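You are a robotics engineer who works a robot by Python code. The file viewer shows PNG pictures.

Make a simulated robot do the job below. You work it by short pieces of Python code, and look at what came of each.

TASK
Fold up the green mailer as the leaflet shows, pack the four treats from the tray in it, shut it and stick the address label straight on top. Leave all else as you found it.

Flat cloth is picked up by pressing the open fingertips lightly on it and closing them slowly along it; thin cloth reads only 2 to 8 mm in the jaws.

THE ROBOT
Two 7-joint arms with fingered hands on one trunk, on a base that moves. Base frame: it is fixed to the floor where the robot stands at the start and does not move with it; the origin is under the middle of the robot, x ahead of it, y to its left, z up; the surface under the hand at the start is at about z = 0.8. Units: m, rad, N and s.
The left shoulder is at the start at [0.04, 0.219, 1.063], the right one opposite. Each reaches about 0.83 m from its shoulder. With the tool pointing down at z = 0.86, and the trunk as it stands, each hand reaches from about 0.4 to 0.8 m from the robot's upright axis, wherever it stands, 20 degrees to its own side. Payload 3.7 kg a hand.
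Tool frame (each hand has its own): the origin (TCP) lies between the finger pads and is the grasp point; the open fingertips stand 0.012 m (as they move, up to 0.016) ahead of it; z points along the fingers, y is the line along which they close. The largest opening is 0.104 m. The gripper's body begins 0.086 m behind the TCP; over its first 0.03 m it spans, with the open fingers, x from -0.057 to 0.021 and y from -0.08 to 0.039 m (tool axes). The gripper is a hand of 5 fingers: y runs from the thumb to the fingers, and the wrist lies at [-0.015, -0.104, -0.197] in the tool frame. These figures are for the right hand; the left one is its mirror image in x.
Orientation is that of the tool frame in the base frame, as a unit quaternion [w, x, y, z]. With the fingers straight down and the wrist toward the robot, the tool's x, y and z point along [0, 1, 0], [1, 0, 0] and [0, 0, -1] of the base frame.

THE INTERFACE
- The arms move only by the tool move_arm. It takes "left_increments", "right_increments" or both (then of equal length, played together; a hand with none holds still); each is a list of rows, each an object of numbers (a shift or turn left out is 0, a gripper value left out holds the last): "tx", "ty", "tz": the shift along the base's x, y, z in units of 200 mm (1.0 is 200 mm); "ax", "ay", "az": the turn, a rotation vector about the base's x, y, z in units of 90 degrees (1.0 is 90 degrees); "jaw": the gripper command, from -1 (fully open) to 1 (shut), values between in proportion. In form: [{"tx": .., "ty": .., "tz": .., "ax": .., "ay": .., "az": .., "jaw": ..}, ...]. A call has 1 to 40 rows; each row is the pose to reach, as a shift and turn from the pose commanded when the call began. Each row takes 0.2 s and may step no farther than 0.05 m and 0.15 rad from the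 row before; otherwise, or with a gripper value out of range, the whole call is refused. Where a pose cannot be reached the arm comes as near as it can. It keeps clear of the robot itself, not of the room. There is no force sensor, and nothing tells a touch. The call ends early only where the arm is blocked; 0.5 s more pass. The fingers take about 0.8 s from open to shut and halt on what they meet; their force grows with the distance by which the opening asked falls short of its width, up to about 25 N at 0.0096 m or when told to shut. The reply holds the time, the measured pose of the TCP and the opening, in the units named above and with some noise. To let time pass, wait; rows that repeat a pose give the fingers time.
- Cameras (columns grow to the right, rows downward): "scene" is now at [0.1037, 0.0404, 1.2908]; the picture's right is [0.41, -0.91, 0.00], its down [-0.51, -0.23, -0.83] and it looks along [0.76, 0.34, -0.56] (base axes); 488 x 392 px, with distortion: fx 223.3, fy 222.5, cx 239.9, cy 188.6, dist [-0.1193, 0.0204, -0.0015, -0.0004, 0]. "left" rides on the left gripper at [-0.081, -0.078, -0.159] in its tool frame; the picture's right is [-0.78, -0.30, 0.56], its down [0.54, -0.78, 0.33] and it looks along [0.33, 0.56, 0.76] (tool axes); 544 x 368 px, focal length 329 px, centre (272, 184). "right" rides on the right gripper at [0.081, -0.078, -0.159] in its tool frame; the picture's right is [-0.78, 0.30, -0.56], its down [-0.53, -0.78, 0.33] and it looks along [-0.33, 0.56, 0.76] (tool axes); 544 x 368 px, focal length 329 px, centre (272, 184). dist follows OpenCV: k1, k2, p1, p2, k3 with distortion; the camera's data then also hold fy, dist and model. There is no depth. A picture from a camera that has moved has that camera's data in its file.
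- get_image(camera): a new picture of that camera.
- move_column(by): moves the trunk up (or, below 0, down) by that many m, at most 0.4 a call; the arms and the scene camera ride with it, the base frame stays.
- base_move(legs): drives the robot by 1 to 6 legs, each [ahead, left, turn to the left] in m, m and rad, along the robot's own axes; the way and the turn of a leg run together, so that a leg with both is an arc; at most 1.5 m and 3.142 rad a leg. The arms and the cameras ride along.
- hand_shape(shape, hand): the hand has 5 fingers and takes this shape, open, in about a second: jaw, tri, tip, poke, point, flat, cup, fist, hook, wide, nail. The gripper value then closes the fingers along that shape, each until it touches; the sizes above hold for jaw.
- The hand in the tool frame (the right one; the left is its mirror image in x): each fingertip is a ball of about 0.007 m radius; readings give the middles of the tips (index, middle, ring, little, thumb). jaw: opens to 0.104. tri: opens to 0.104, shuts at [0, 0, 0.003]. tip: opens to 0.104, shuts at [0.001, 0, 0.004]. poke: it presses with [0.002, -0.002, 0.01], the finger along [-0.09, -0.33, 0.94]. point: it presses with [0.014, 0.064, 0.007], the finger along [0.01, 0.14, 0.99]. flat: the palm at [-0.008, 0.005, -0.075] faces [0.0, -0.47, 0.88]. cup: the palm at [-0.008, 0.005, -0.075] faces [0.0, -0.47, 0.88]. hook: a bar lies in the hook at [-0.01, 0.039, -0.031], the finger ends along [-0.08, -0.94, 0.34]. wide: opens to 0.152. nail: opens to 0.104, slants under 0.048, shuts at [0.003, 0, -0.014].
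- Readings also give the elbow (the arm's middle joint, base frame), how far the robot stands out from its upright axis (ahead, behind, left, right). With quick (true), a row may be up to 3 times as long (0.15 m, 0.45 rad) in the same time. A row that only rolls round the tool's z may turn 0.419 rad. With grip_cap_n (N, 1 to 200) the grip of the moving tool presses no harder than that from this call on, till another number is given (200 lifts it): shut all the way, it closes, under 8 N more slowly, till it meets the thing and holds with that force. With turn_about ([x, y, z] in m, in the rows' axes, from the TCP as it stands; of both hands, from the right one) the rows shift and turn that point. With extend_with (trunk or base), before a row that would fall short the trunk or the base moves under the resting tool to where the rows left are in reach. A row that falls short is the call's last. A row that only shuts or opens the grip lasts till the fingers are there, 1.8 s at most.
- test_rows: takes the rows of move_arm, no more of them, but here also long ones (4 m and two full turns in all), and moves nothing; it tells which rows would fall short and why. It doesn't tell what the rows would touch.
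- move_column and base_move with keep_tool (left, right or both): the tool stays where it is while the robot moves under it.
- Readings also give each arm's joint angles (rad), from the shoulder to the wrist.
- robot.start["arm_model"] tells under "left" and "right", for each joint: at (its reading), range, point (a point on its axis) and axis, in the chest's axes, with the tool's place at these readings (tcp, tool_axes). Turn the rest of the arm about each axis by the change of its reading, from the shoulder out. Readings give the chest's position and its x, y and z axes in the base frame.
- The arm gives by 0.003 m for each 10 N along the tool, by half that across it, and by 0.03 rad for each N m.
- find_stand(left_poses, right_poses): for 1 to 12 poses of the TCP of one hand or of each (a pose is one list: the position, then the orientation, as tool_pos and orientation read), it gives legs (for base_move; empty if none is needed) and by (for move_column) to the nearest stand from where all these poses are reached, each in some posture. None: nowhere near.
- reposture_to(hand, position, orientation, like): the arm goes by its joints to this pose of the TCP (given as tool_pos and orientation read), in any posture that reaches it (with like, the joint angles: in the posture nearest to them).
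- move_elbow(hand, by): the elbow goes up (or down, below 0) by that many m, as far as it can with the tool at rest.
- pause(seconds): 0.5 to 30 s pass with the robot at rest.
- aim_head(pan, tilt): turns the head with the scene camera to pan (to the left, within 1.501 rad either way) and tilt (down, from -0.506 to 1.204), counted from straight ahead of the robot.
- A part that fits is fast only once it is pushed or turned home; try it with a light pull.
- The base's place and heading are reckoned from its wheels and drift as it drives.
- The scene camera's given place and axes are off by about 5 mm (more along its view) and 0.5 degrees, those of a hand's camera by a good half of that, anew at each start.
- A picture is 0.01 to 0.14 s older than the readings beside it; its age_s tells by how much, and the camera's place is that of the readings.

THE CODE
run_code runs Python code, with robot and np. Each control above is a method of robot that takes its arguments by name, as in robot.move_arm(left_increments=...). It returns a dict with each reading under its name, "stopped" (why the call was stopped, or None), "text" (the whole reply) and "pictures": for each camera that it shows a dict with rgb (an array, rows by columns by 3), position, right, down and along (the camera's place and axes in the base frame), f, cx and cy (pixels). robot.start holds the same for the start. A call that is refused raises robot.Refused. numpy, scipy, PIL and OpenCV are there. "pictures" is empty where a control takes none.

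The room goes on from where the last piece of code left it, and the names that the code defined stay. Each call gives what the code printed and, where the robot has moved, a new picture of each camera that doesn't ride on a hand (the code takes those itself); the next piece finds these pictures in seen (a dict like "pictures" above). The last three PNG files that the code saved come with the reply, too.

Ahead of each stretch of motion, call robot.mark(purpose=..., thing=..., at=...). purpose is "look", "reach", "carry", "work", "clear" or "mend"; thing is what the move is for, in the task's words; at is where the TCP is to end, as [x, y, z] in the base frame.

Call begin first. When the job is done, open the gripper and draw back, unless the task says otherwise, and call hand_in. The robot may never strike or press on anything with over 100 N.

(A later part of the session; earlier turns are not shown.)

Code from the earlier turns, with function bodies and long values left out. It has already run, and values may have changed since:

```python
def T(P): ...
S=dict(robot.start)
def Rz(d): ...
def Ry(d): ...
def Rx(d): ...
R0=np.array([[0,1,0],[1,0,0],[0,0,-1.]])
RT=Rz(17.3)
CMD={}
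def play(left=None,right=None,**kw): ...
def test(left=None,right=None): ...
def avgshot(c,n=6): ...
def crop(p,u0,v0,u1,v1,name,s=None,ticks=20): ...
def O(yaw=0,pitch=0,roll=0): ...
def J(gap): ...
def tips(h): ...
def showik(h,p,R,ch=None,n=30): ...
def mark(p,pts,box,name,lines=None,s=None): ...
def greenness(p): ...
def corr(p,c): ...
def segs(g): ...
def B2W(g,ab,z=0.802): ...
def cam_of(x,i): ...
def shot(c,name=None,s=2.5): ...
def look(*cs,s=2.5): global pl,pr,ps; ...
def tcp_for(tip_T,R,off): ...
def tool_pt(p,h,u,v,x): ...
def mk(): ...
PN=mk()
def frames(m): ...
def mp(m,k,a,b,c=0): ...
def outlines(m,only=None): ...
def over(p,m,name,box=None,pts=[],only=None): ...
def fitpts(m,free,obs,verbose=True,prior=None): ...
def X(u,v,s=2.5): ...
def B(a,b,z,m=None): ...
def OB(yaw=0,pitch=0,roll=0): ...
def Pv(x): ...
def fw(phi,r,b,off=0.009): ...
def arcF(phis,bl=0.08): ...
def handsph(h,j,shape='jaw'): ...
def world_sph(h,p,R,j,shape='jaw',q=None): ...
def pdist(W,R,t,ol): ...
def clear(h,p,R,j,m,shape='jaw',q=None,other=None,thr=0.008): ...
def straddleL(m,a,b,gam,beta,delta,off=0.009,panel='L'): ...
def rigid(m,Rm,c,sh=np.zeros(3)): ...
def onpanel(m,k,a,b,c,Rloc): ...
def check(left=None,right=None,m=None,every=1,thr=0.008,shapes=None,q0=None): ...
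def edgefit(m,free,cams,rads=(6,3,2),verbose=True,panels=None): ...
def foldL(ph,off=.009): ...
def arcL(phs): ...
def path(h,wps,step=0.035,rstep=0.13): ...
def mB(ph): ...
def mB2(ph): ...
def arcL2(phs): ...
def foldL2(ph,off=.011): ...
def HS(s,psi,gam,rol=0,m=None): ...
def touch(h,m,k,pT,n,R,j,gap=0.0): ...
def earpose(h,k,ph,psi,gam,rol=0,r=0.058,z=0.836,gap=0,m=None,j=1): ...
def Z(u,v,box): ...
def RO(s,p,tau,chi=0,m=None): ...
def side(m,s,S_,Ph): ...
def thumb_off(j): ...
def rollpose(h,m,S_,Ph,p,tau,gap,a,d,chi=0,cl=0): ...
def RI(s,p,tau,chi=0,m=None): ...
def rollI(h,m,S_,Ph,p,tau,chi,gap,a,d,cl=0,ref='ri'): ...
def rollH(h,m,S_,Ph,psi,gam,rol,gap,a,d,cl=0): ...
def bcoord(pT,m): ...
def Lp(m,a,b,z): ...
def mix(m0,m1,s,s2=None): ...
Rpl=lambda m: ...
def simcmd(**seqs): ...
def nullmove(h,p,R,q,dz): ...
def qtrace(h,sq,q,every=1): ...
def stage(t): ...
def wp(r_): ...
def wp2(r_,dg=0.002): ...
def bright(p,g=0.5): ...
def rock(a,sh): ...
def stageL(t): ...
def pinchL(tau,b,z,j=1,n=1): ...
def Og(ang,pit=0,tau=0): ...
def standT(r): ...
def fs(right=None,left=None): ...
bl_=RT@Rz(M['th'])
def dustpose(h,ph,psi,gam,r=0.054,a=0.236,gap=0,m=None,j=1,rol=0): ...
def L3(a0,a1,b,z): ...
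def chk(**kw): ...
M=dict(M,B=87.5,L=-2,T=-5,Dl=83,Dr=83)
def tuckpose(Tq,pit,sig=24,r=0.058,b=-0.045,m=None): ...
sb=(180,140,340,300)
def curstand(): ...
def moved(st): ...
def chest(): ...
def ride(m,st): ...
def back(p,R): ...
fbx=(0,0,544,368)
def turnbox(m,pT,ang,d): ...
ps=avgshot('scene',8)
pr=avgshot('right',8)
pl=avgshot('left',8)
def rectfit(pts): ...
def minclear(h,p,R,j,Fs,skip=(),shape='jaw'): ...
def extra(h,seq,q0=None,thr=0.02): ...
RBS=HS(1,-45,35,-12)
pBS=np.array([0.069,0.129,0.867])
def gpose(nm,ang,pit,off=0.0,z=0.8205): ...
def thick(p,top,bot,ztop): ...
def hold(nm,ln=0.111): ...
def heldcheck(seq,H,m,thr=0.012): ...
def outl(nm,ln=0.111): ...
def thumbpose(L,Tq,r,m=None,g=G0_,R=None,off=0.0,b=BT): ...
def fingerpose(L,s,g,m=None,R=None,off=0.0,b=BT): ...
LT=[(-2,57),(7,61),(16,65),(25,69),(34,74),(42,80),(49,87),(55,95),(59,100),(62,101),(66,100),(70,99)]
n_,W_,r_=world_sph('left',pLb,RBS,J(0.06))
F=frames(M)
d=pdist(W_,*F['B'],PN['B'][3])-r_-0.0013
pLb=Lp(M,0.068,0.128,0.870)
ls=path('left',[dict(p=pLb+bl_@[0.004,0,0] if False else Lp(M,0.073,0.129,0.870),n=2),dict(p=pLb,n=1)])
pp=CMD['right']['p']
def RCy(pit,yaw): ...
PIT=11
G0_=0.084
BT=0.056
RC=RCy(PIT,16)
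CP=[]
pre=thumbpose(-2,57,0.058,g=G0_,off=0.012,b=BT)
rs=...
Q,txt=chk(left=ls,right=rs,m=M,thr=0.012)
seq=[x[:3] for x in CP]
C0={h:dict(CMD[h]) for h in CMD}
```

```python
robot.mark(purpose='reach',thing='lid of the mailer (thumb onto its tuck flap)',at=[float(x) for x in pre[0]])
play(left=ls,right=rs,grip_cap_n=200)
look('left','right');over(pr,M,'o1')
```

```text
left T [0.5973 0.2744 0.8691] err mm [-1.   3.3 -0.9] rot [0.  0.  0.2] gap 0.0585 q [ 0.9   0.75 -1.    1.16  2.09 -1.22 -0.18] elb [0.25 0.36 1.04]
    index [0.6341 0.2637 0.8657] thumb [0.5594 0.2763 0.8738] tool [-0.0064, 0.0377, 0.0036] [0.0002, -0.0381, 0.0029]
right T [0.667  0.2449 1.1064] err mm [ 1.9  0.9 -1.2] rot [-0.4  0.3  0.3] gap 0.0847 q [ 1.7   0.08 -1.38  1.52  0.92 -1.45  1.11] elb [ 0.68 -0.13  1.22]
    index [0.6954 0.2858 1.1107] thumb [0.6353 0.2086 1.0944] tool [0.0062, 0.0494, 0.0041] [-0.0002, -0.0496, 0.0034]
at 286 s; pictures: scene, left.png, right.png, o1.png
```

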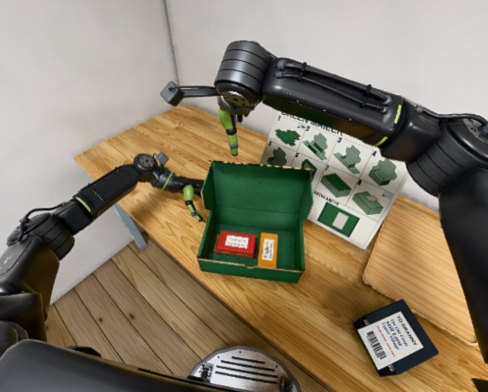

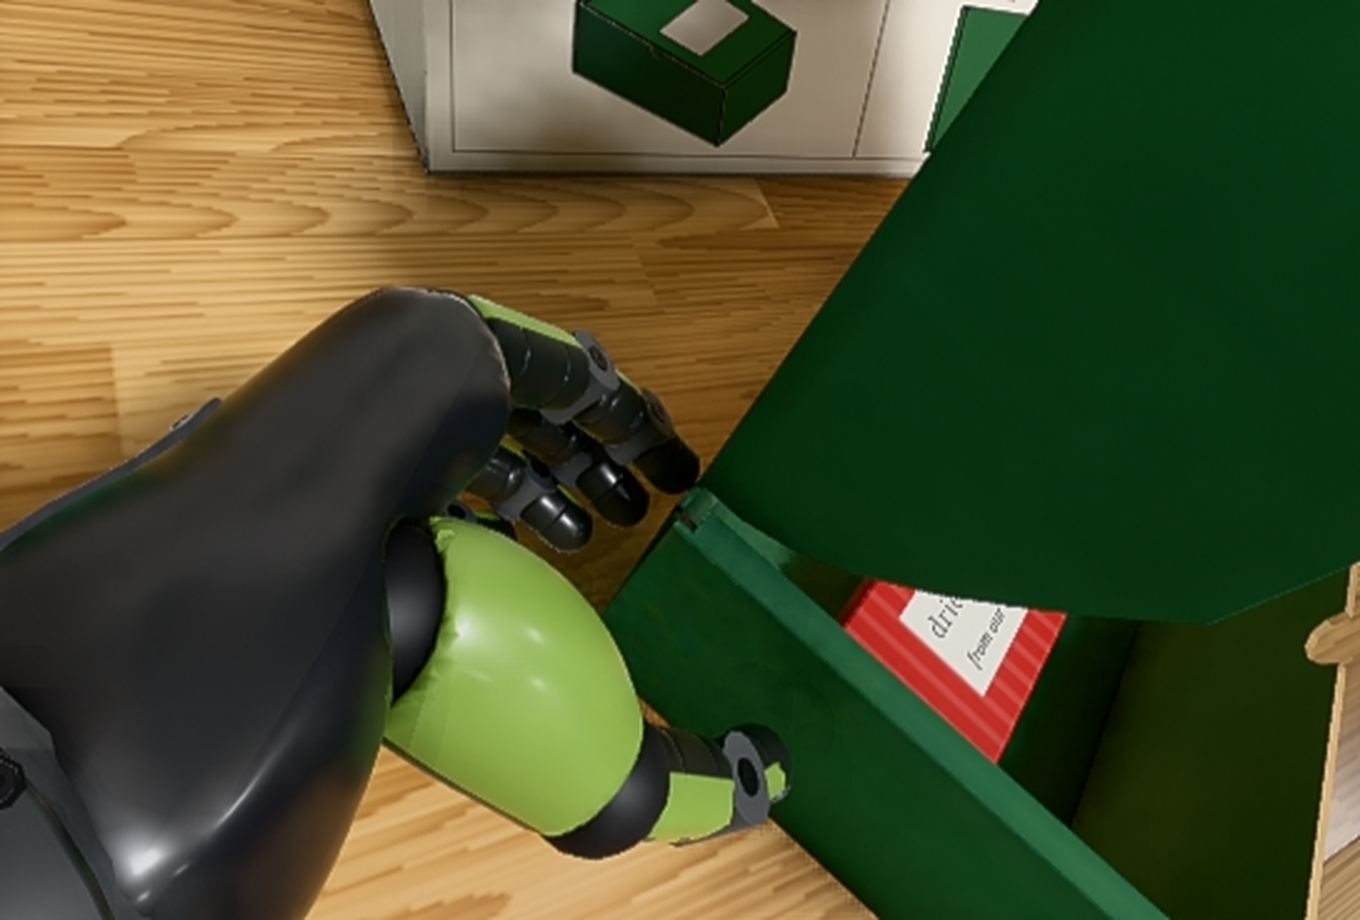

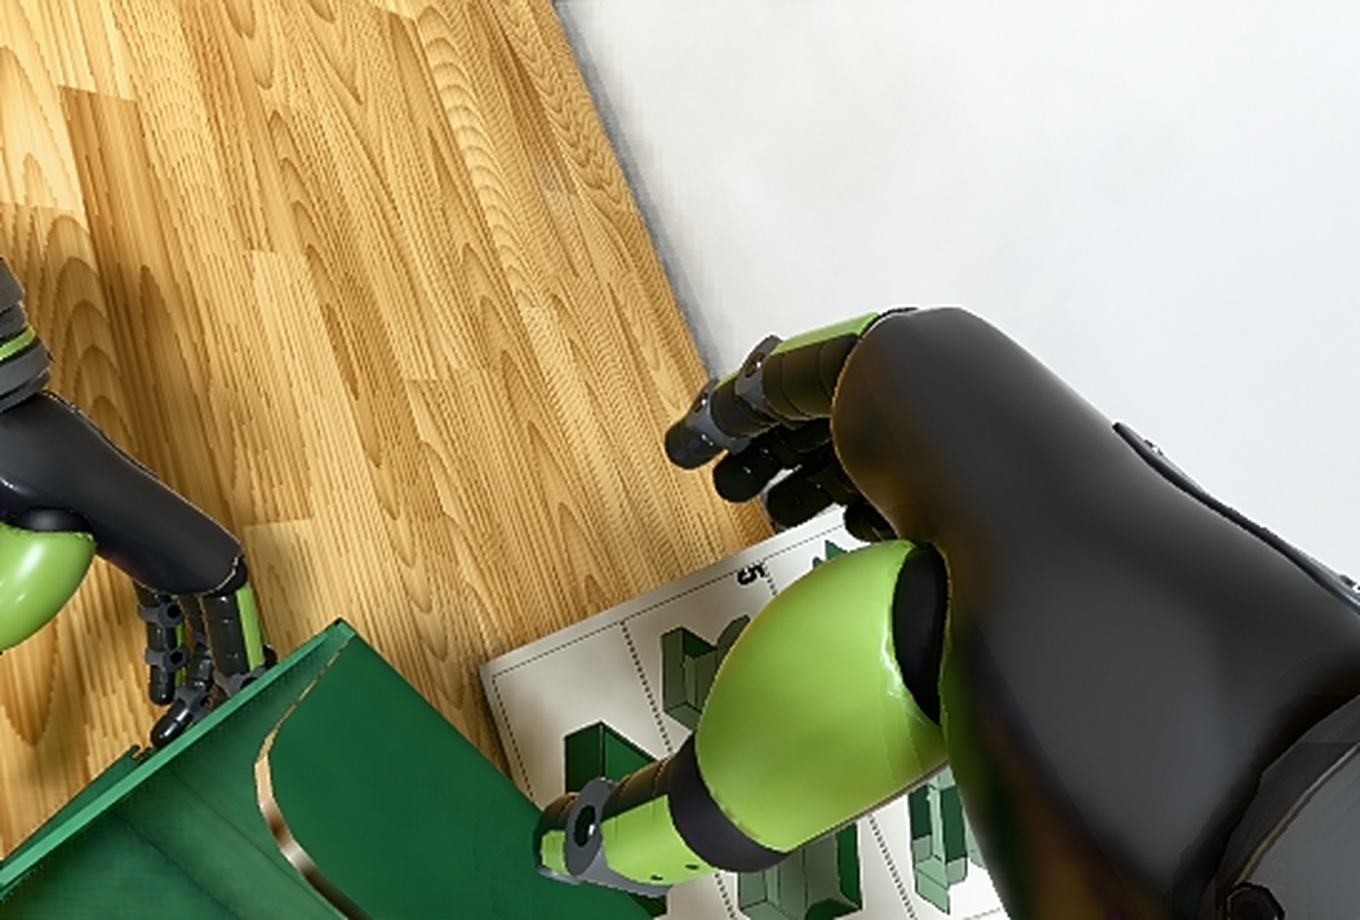

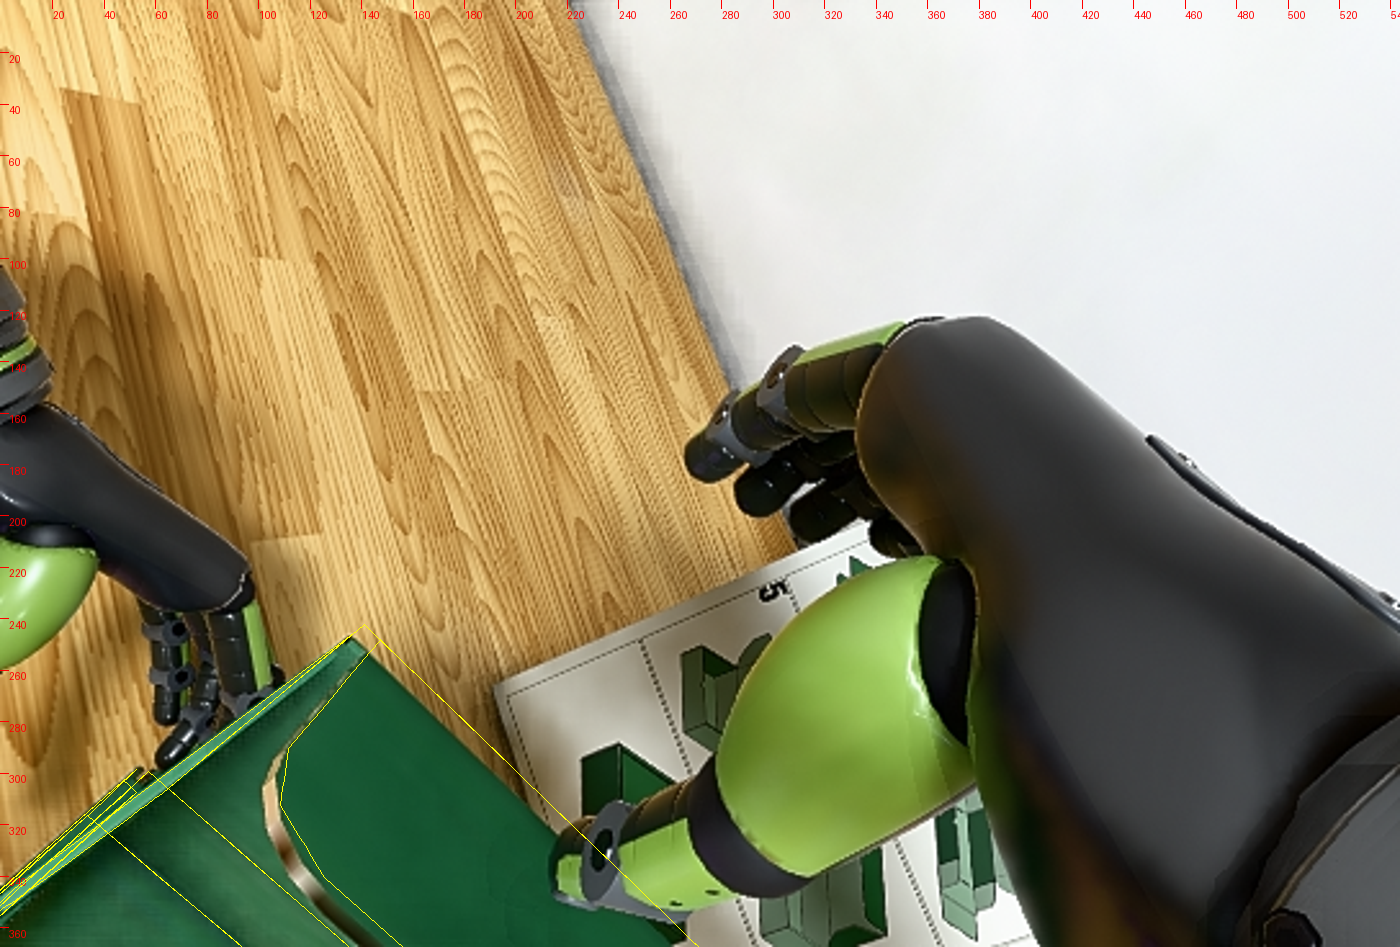

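```python
look('scene')
obs=[(pr,'L',0.3235,0.1165,*X(341,622)),(pr,'T',(0.399,0.09),(0.399,-0.05),*X(330,895)),(pr,'T',(0.33,0.111),(0.38,0.111),*X(290,712)),(pr,'L',(0.324,0.1),(0.324,0.0),*X(530,805)),(pr,'T',0.393,0.106,*X(264,795))]
m=fitpts(M,['L','T'],obs);m3=fitpts(M,['L','T','Dl'],obs+[(pl,'Dl',0.236,0.19,*X(1210,623))])
over(ps,m,'o1',sb);over(pl,m3,'o2');over(pr,m3,'o3',(0,200,270,368))
```

```text
{'L': 0.151, 'T': 51.9072} [-1.1 -0.5  1.4  0.4  0.6 -1.1  0.4]
{'L': 0.0304, 'T': 52.3251, 'Dl': 78.0531} [-0.7 -0.9  1.3  0.4  1.  -1.1  0.3  1.5  1. ]
at 286 s; pictures: o1.png, o2.png, o3.png
```

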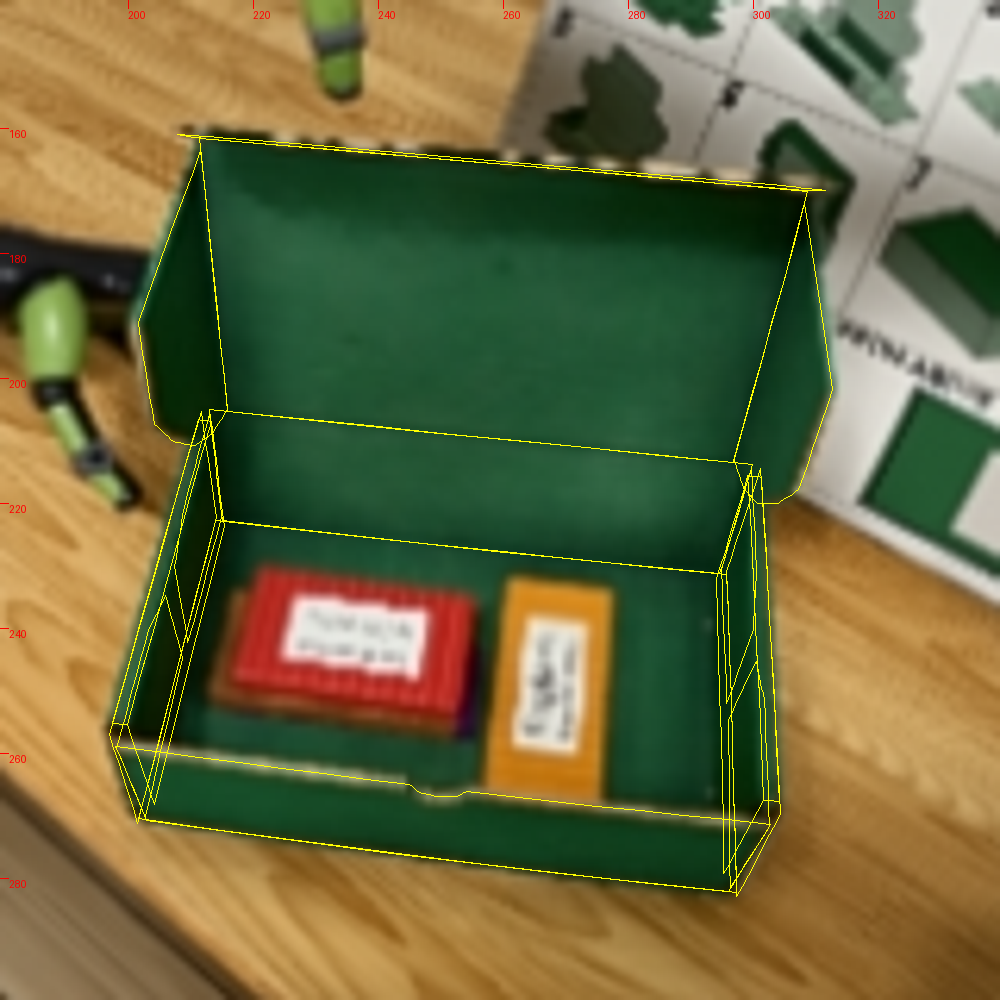

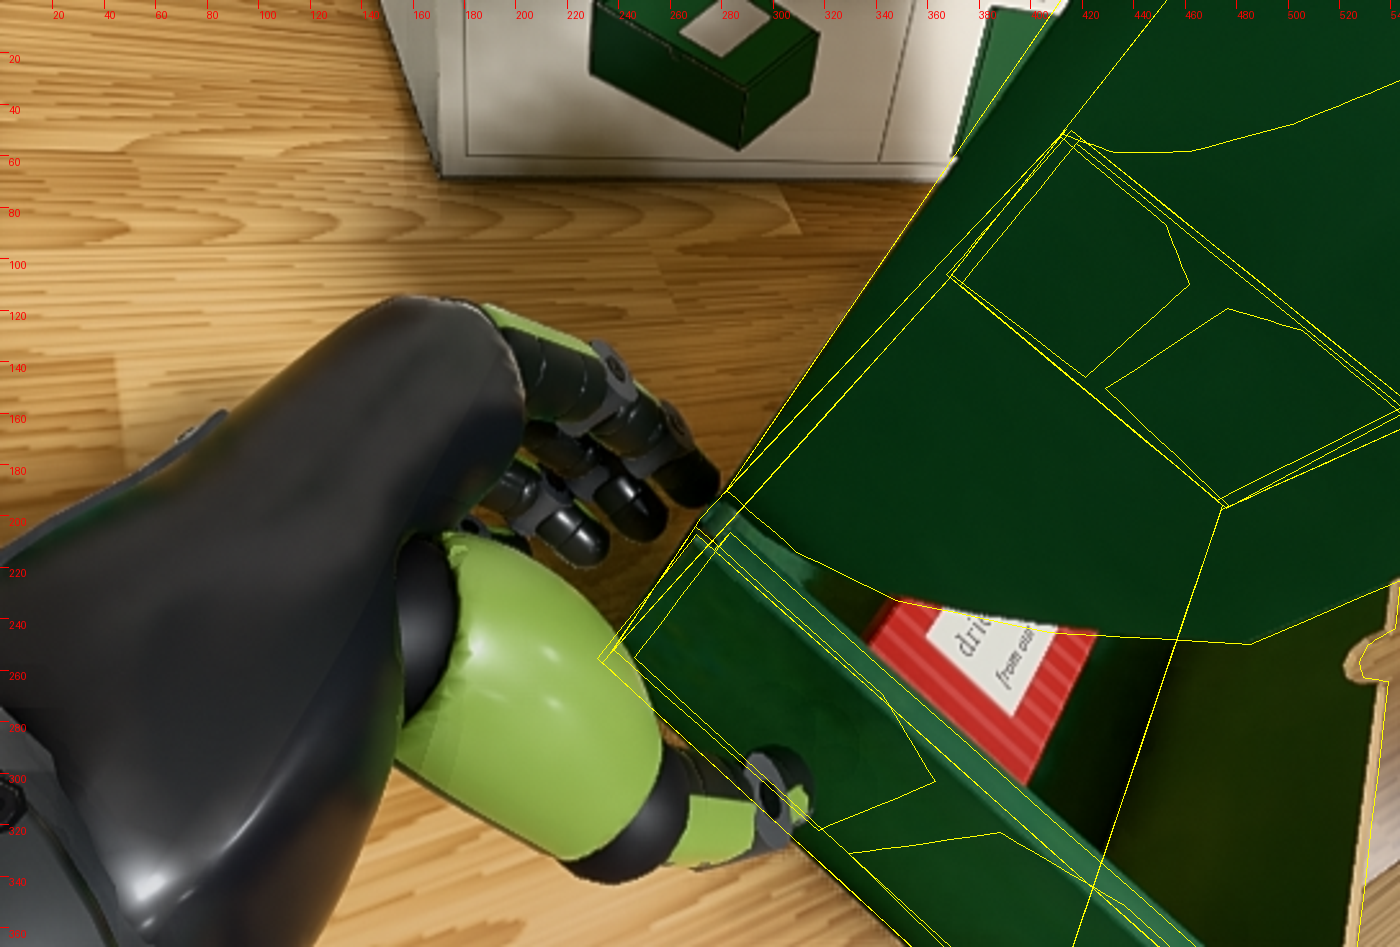

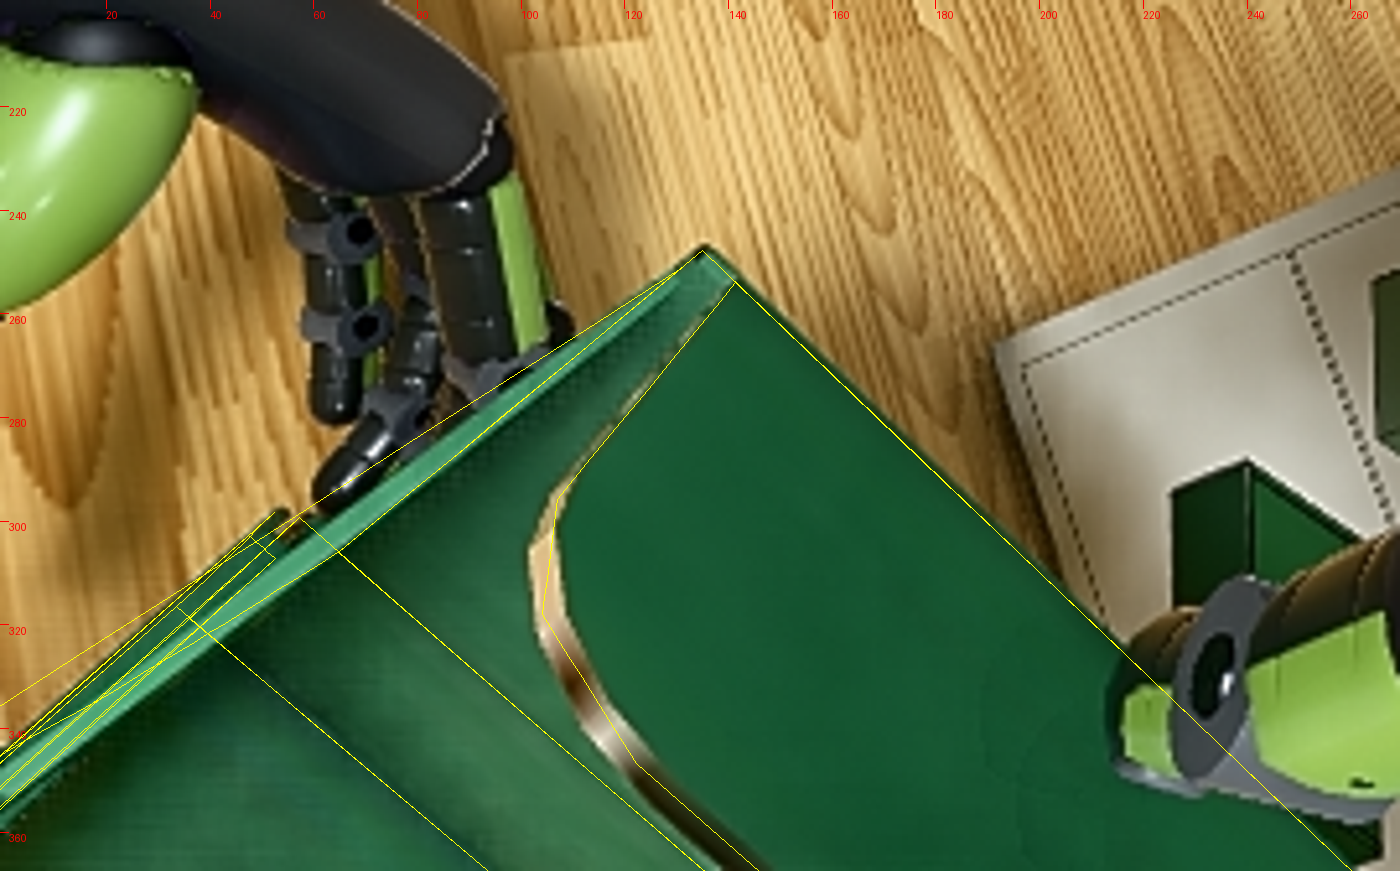

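```python
M.update(L=0,T=53)
LT=[(0,53),(8,57),(17,62),(26,67),(34,73),(42,80),(49,87),(55,95),(59,100),(62,101),(66,100),(70,99)]
rr=lambda L,Tq:0.059-0.008*np.radians(L+Tq-53)
CP=[thumbpose(L,Tq,rr(L,Tq),g=G0_,b=BT) for L,Tq in LT]
robot.mark(purpose='work',thing='lid of the mailer, shut with the tuck inside the front wall',at=[float(x) for x in CP[-1][0]])
play(right=[x[:3] for x in CP[:5]])
look('left','right','scene');m=CP[4][3];over(pr,m,'o1');over(pl,m,'o2');over(ps,m,'o3',sb)
```

```text
right T [0.5689 0.1825 1.0278] err mm [ 0.3 -1.7 -1. ] rot [-0.4  0.3  0.3] gap 0.0846 q [ 1.57  0.09 -1.51  1.97  0.77 -1.65  1.49] elb [ 0.68 -0.13  1.19]
    index [0.5973 0.2234 1.0321] thumb [0.5368 0.1452 1.0162] tool [0.0062, 0.0494, 0.0041] [-0.0006, -0.0505, 0.0029]
at 287 s; pictures: scene, o1.png, o2.png, o3.png
```

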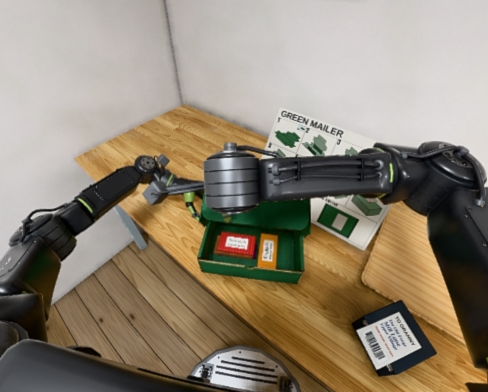

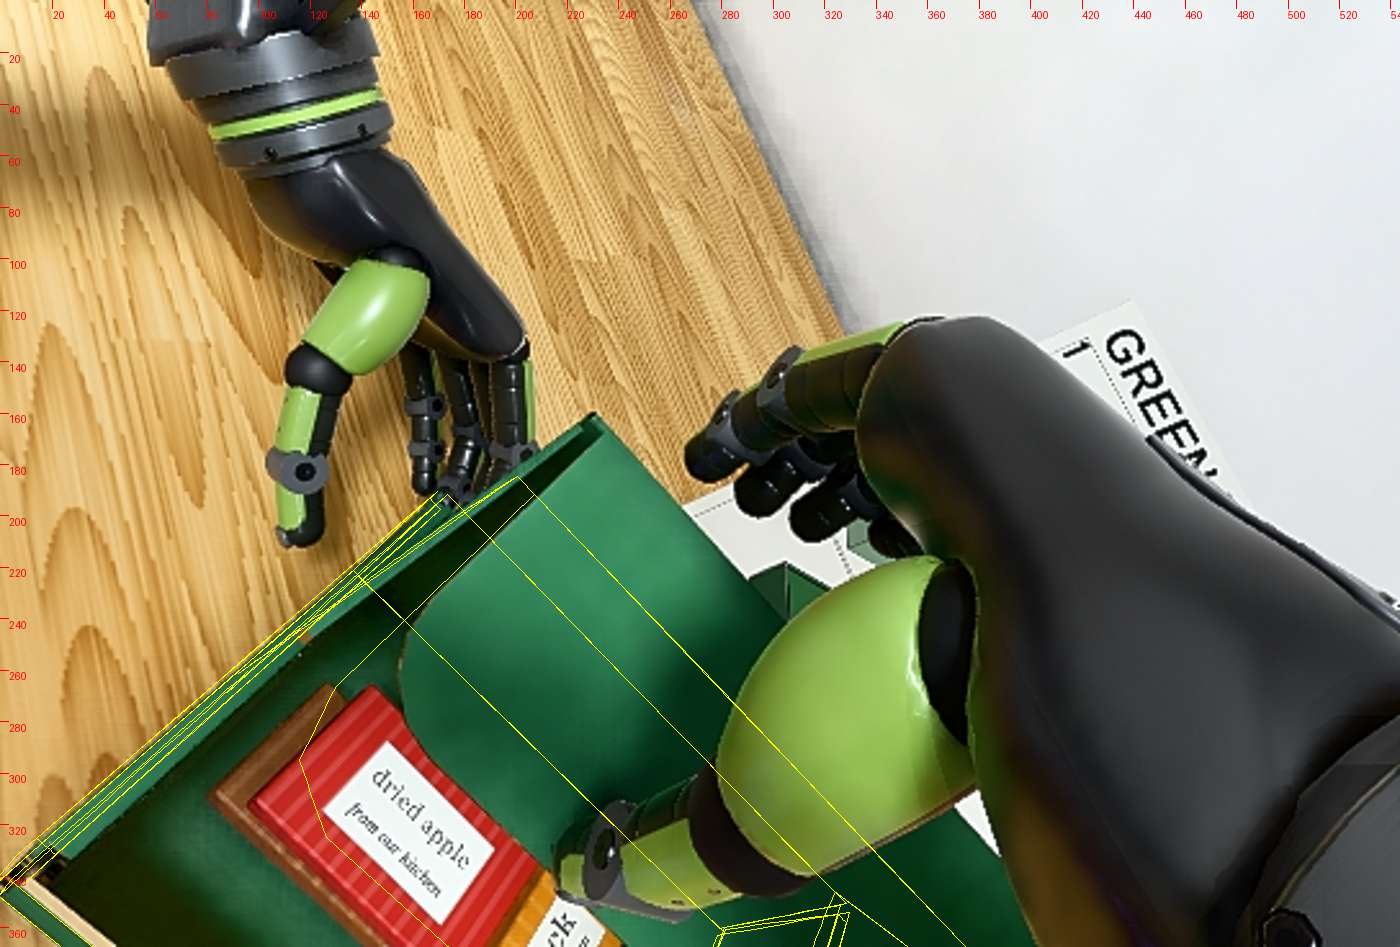

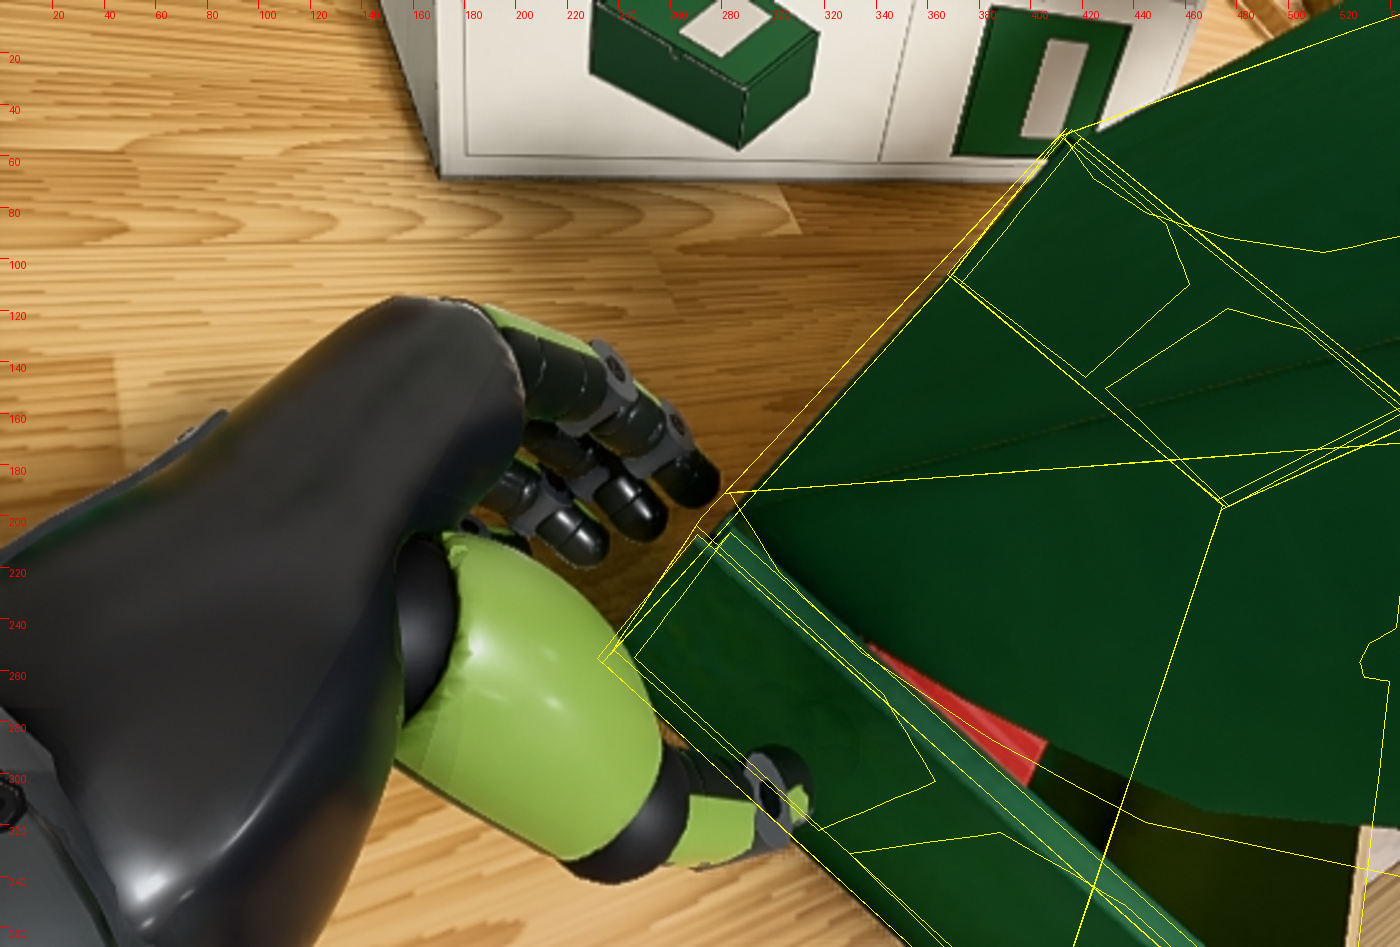

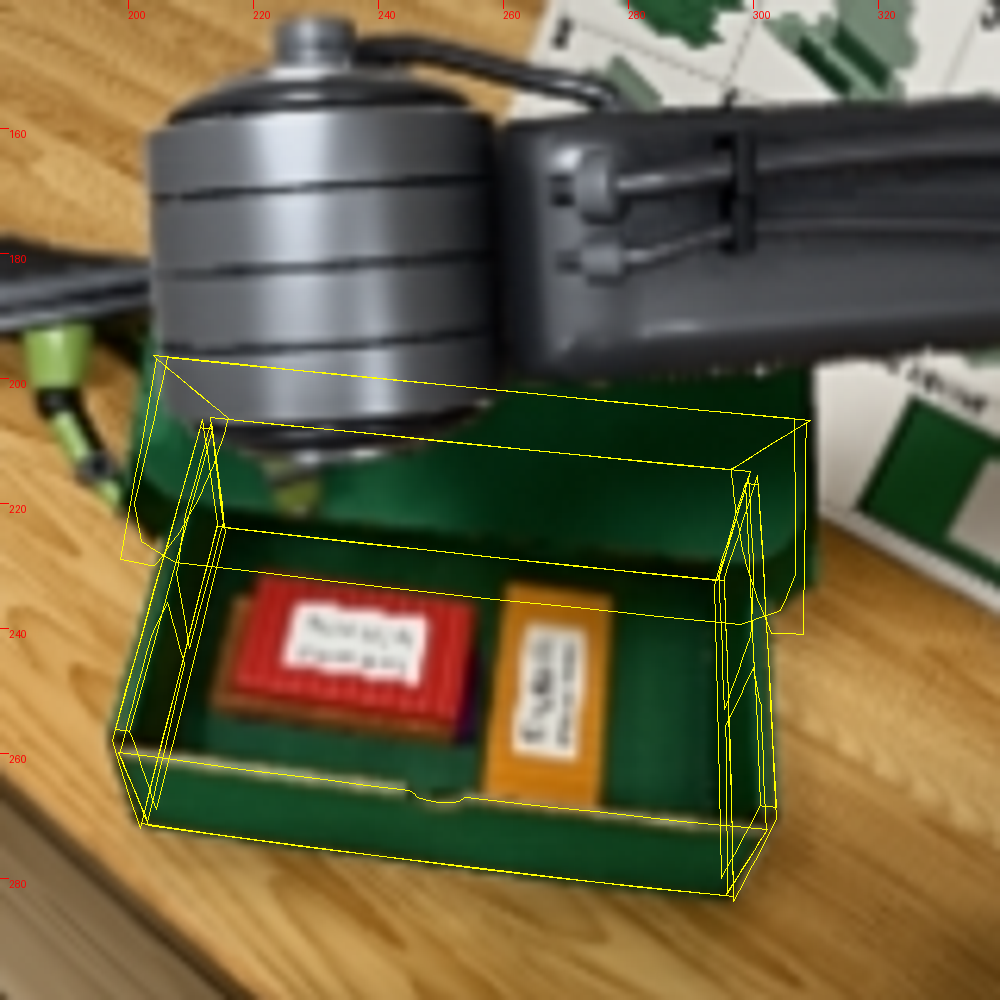

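```python
obs=[(pr,'L',0.3235,0.1165,*Z(591,414,fbx)),(pr,'T',(0.399,0.09),(0.399,-0.05),*Z(500,817,fbx)),(pr,'T',(0.33,0.111),(0.38,0.111),*Z(480,551,fbx)),(pr,'L',(0.324,0.1),(0.324,0.0),*Z(760,587,fbx)),(pr,'T',0.393,0.106,*Z(401,672,fbx)),(pl,'L',(0.17,0.1165),(0.3,0.1165),*Z(1390,340,fbx)),(pl,'L',(0.17,0.1165),(0.3,0.1165),*Z(850,478,fbx)),(pl,'B',(0.166,0.1),(0.166,-0.1),*Z(850,385,fbx))]
m=fitpts(dict(M,L=25,T=70),['L','T','B'],obs)
def thumbon(m):
    t=tips('right')[4];F=frames(m)['T'];x=F[0].T@(t-F[1]);return np.round([x[0]-0.323,x[1],-x[2]],4)
print(thumbon(m))
over(pr,m,'o1',(100,140,330,368),only=['L','T','Dl']);crop(ps,280,190,330,250,'c1');crop(pl,260,170,400,300,'c2')
```

```text
{'L': 20.9738, 'T': 80.5943, 'B': 90.954} [-1.1 -0.9  0.8 -0.1 -2.8 -1.2 -1.2  1.9 -0.5 -0.9]
[ 0.0733  0.0534 -0.0006]
at 287 s; pictures: o1.png, c1.png, c2.png
```

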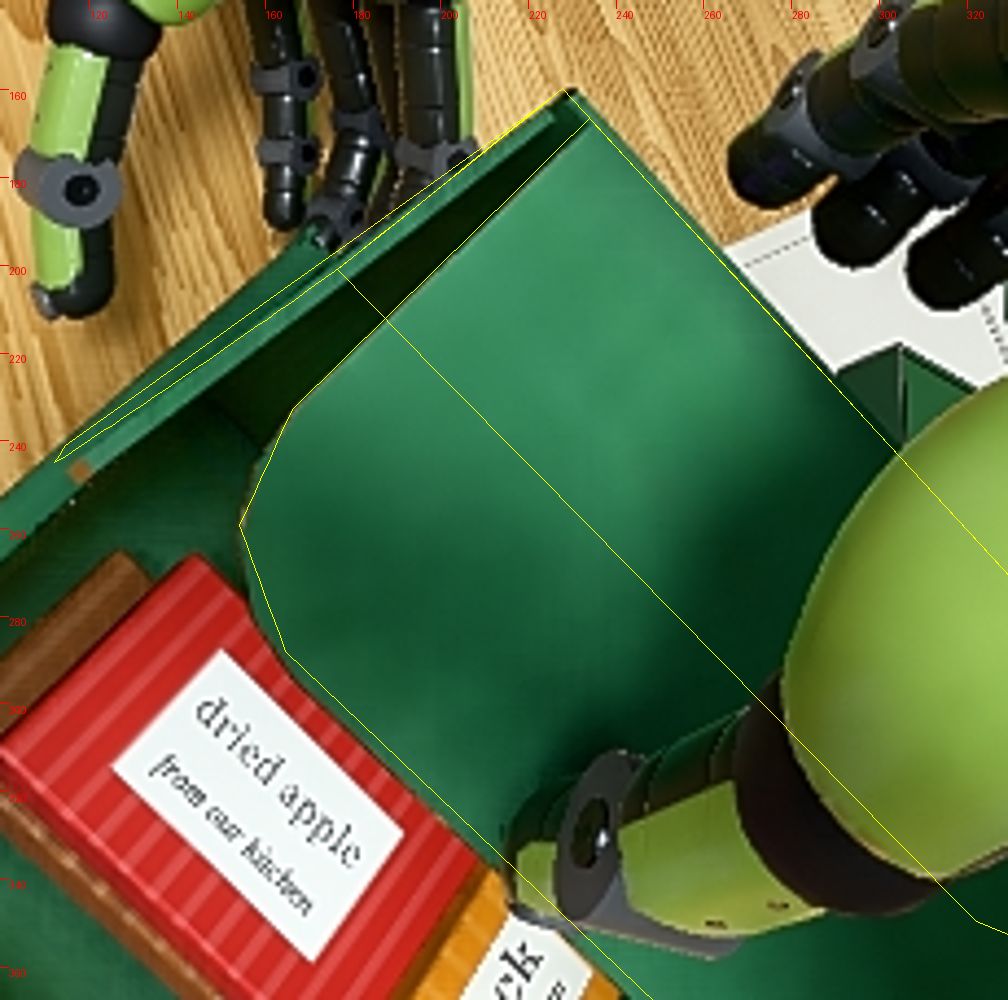

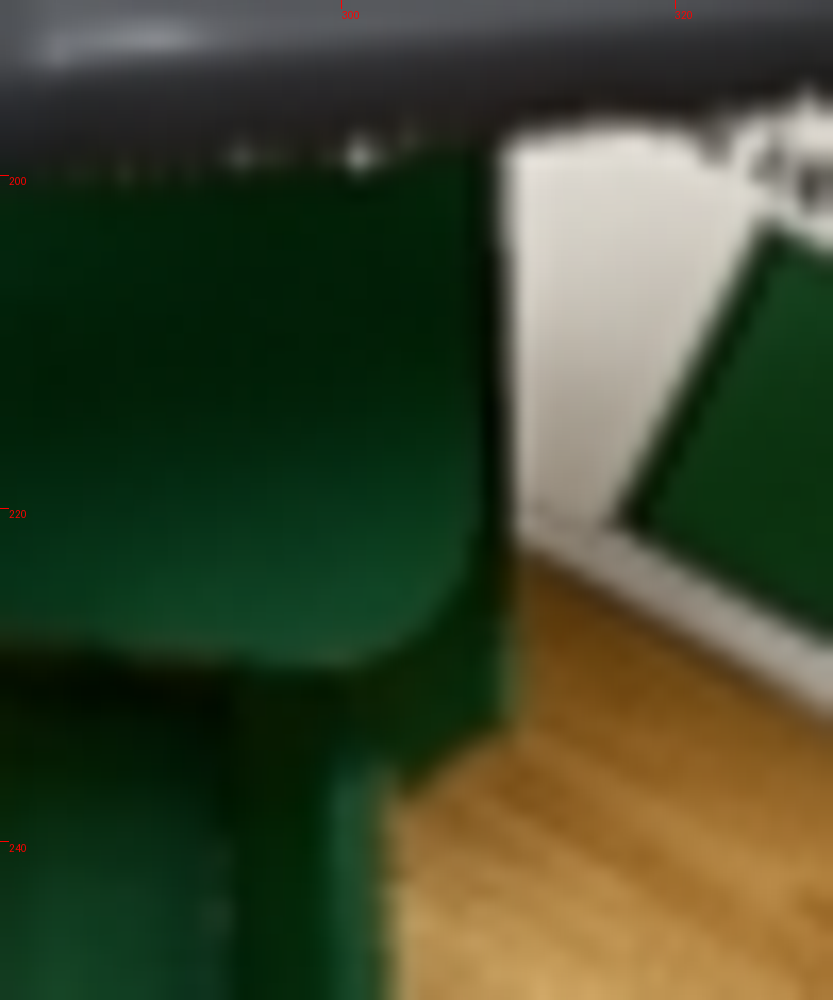

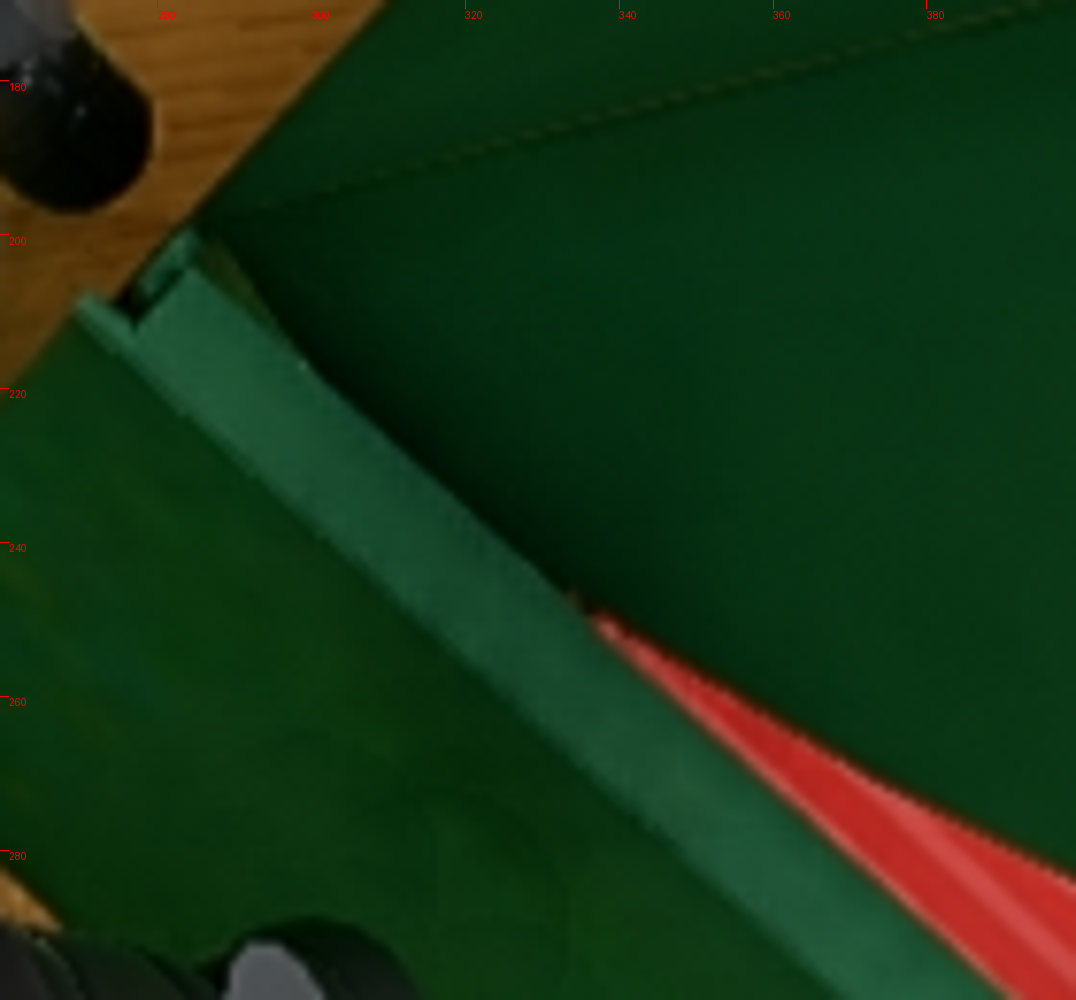

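```python
ps=avgshot('scene',16);pq=dict(ps);pq['rgb']=np.clip(255*(ps['rgb']/255.)**0.5*1.15,0,255).astype(np.uint8)
bz=(275,190,325,260)
crop(pq,*bz,'c1');over(pq,dict(m,Dr=88),'o1',bz,only=['L','T','Dr','Rr','Ir'])
pq2=dict(pl);pq2['rgb']=np.clip(255*(pl['rgb']/255.)**0.5*1.15,0,255).astype(np.uint8);over(pq2,dict(m,Dl=88),'o2',only=['L','T','Dl','Dr','Rl','B','F'])
```

```text
at 287 s; pictures: c1.png, o1.png, o2.png
```

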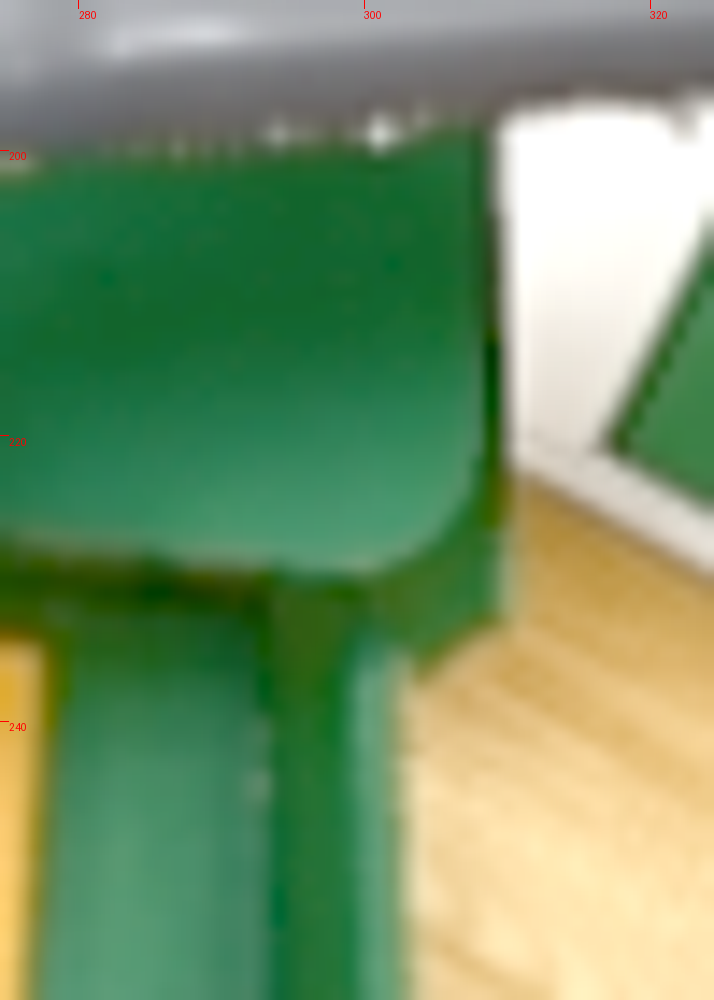

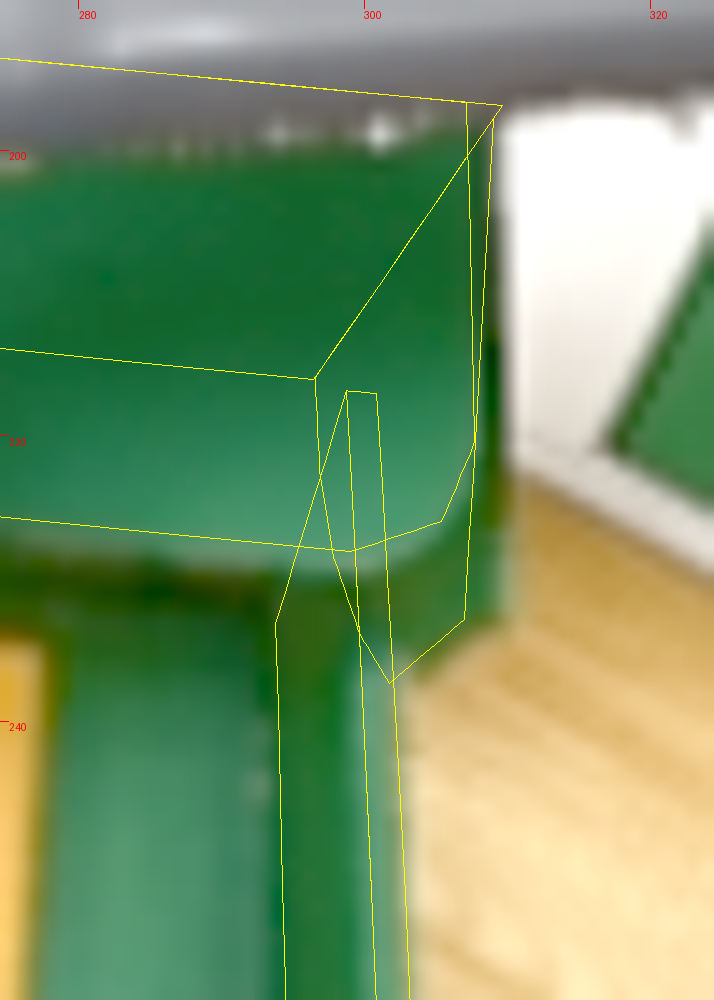

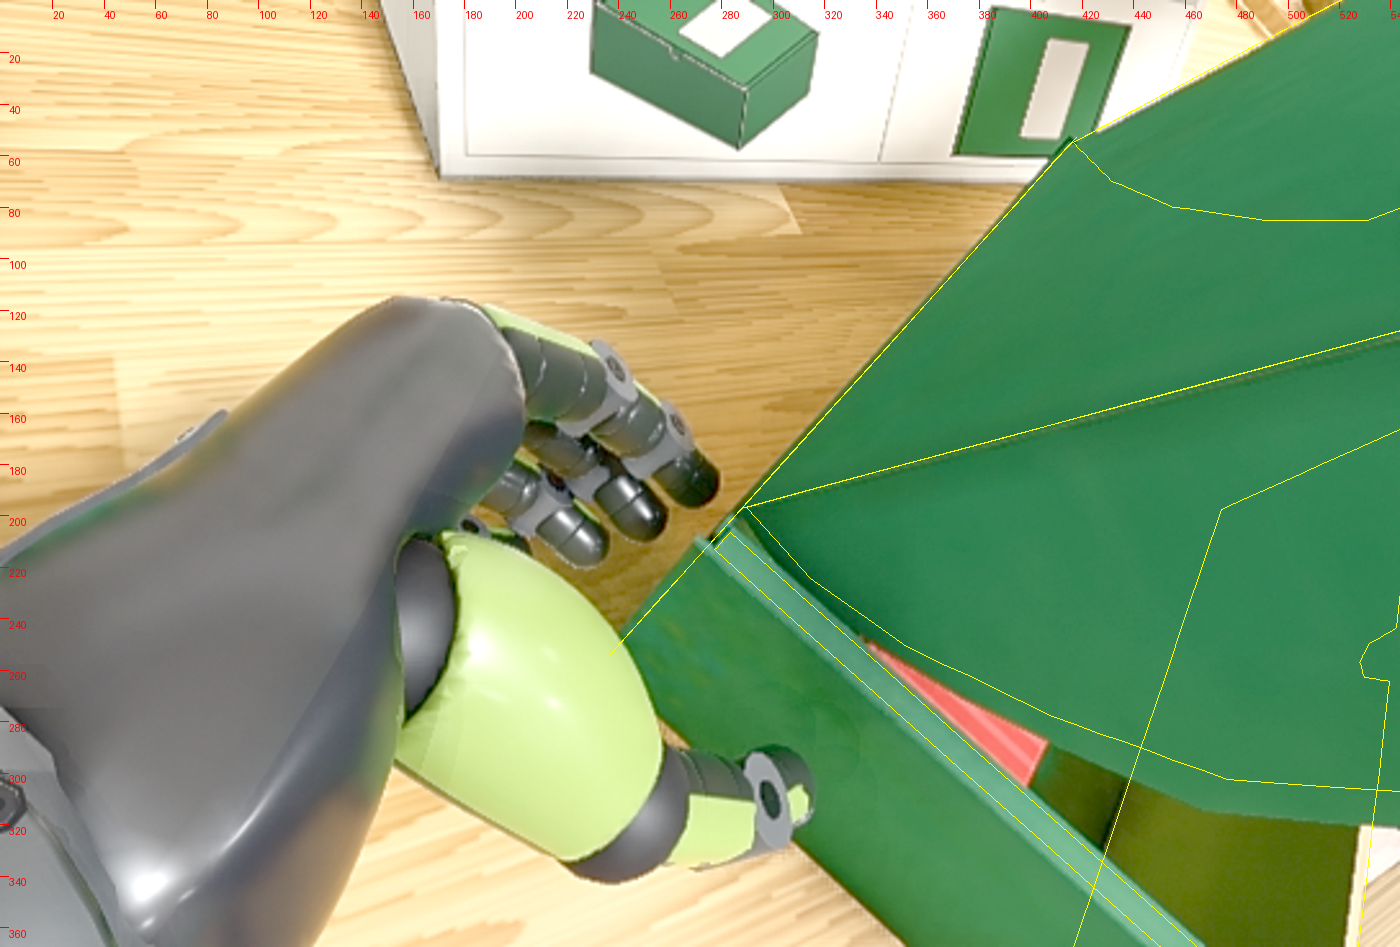

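```python
obs2=obs+[(ps,'T',(0.399,0.09),(0.399,-0.09),*Z(200,556,bz)),(ps,'T',(0.399,0.09),(0.399,-0.09),*Z(330,514,sb)),(ps,'Dr',0.292,-0.19,*Z(510,617,bz)),(pl,'Dl',0.236,0.19,*Z(1207,811,fbx))]
m=fitpts(dict(m,Dl=85,Dr=84),['L','T','B','Dl','Dr'],obs2);print(thumbon(m))
for Tq in(84,86,88):
    m_=fitpts(dict(m,T=Tq),['L','B','Dl','Dr'],obs2);print(Tq,thumbon(m_))
print(tips('right'),[bcoord(t,M) for t in tips('right')])
```

```text
{'L': 21.9369, 'T': 80.3114, 'B': 90.336, 'Dl': 81.6594, 'Dr': 82.3032} [-1.4 -0.6  0.5 -0.1 -3.2 -1.5 -1.   2.2  0.7  0.5  1.2  0.4  0.   0.2  1.4  0.5]
[ 0.0733  0.0534 -0.0001]
{'L': 21.7148, 'B': 90.3581, 'Dl': 81.4647, 'Dr': 82.3734} [-0.8 -1.1 -0.1 -0.4 -2.5 -2.7 -1.   3.1  0.9  0.4  0.6 -0.1  0.   0.   1.7  0.7]
84 [0.0737 0.0534 0.0043]
{'L': 21.6279, 'B': 90.3644, 'Dl': 81.3846, 'Dr': 82.4014} [-0.6 -1.4 -0.3 -0.6 -2.2 -3.3 -1.   3.5  0.9  0.4  0.4 -0.4 -0.  -0.1  1.8  0.7]
86 [0.0737 0.0534 0.0067]
{'L': 21.5634, 'B': 90.3676, 'Dl': 81.3224, 'Dr': 82.4225} [-0.4 -1.5 -0.5 -0.7 -1.9 -3.9 -1.   3.7  1.   0.4  0.1 -0.7 -0.  -0.1  1.9  0.7]
88 [0.0736 0.0534 0.0092]
[[0.5973 0.2234 1.0321]
 [0.6095 0.2115 1.0323]
 [0.6218 0.1996 1.0373]
 [0.6287 0.1885 1.0539]
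 [0.5368 0.1452 1.0162]] [array([0.0419, 0.088 , 1.0321]), array([0.0461, 0.0714, 1.0323]), array([0.0502, 0.0548, 1.0373]), array([0.0503, 0.0418, 1.0539]), array([-0.0507,  0.0534,  1.0162])]
at 287 s; pictures: none, as the robot has not moved
```

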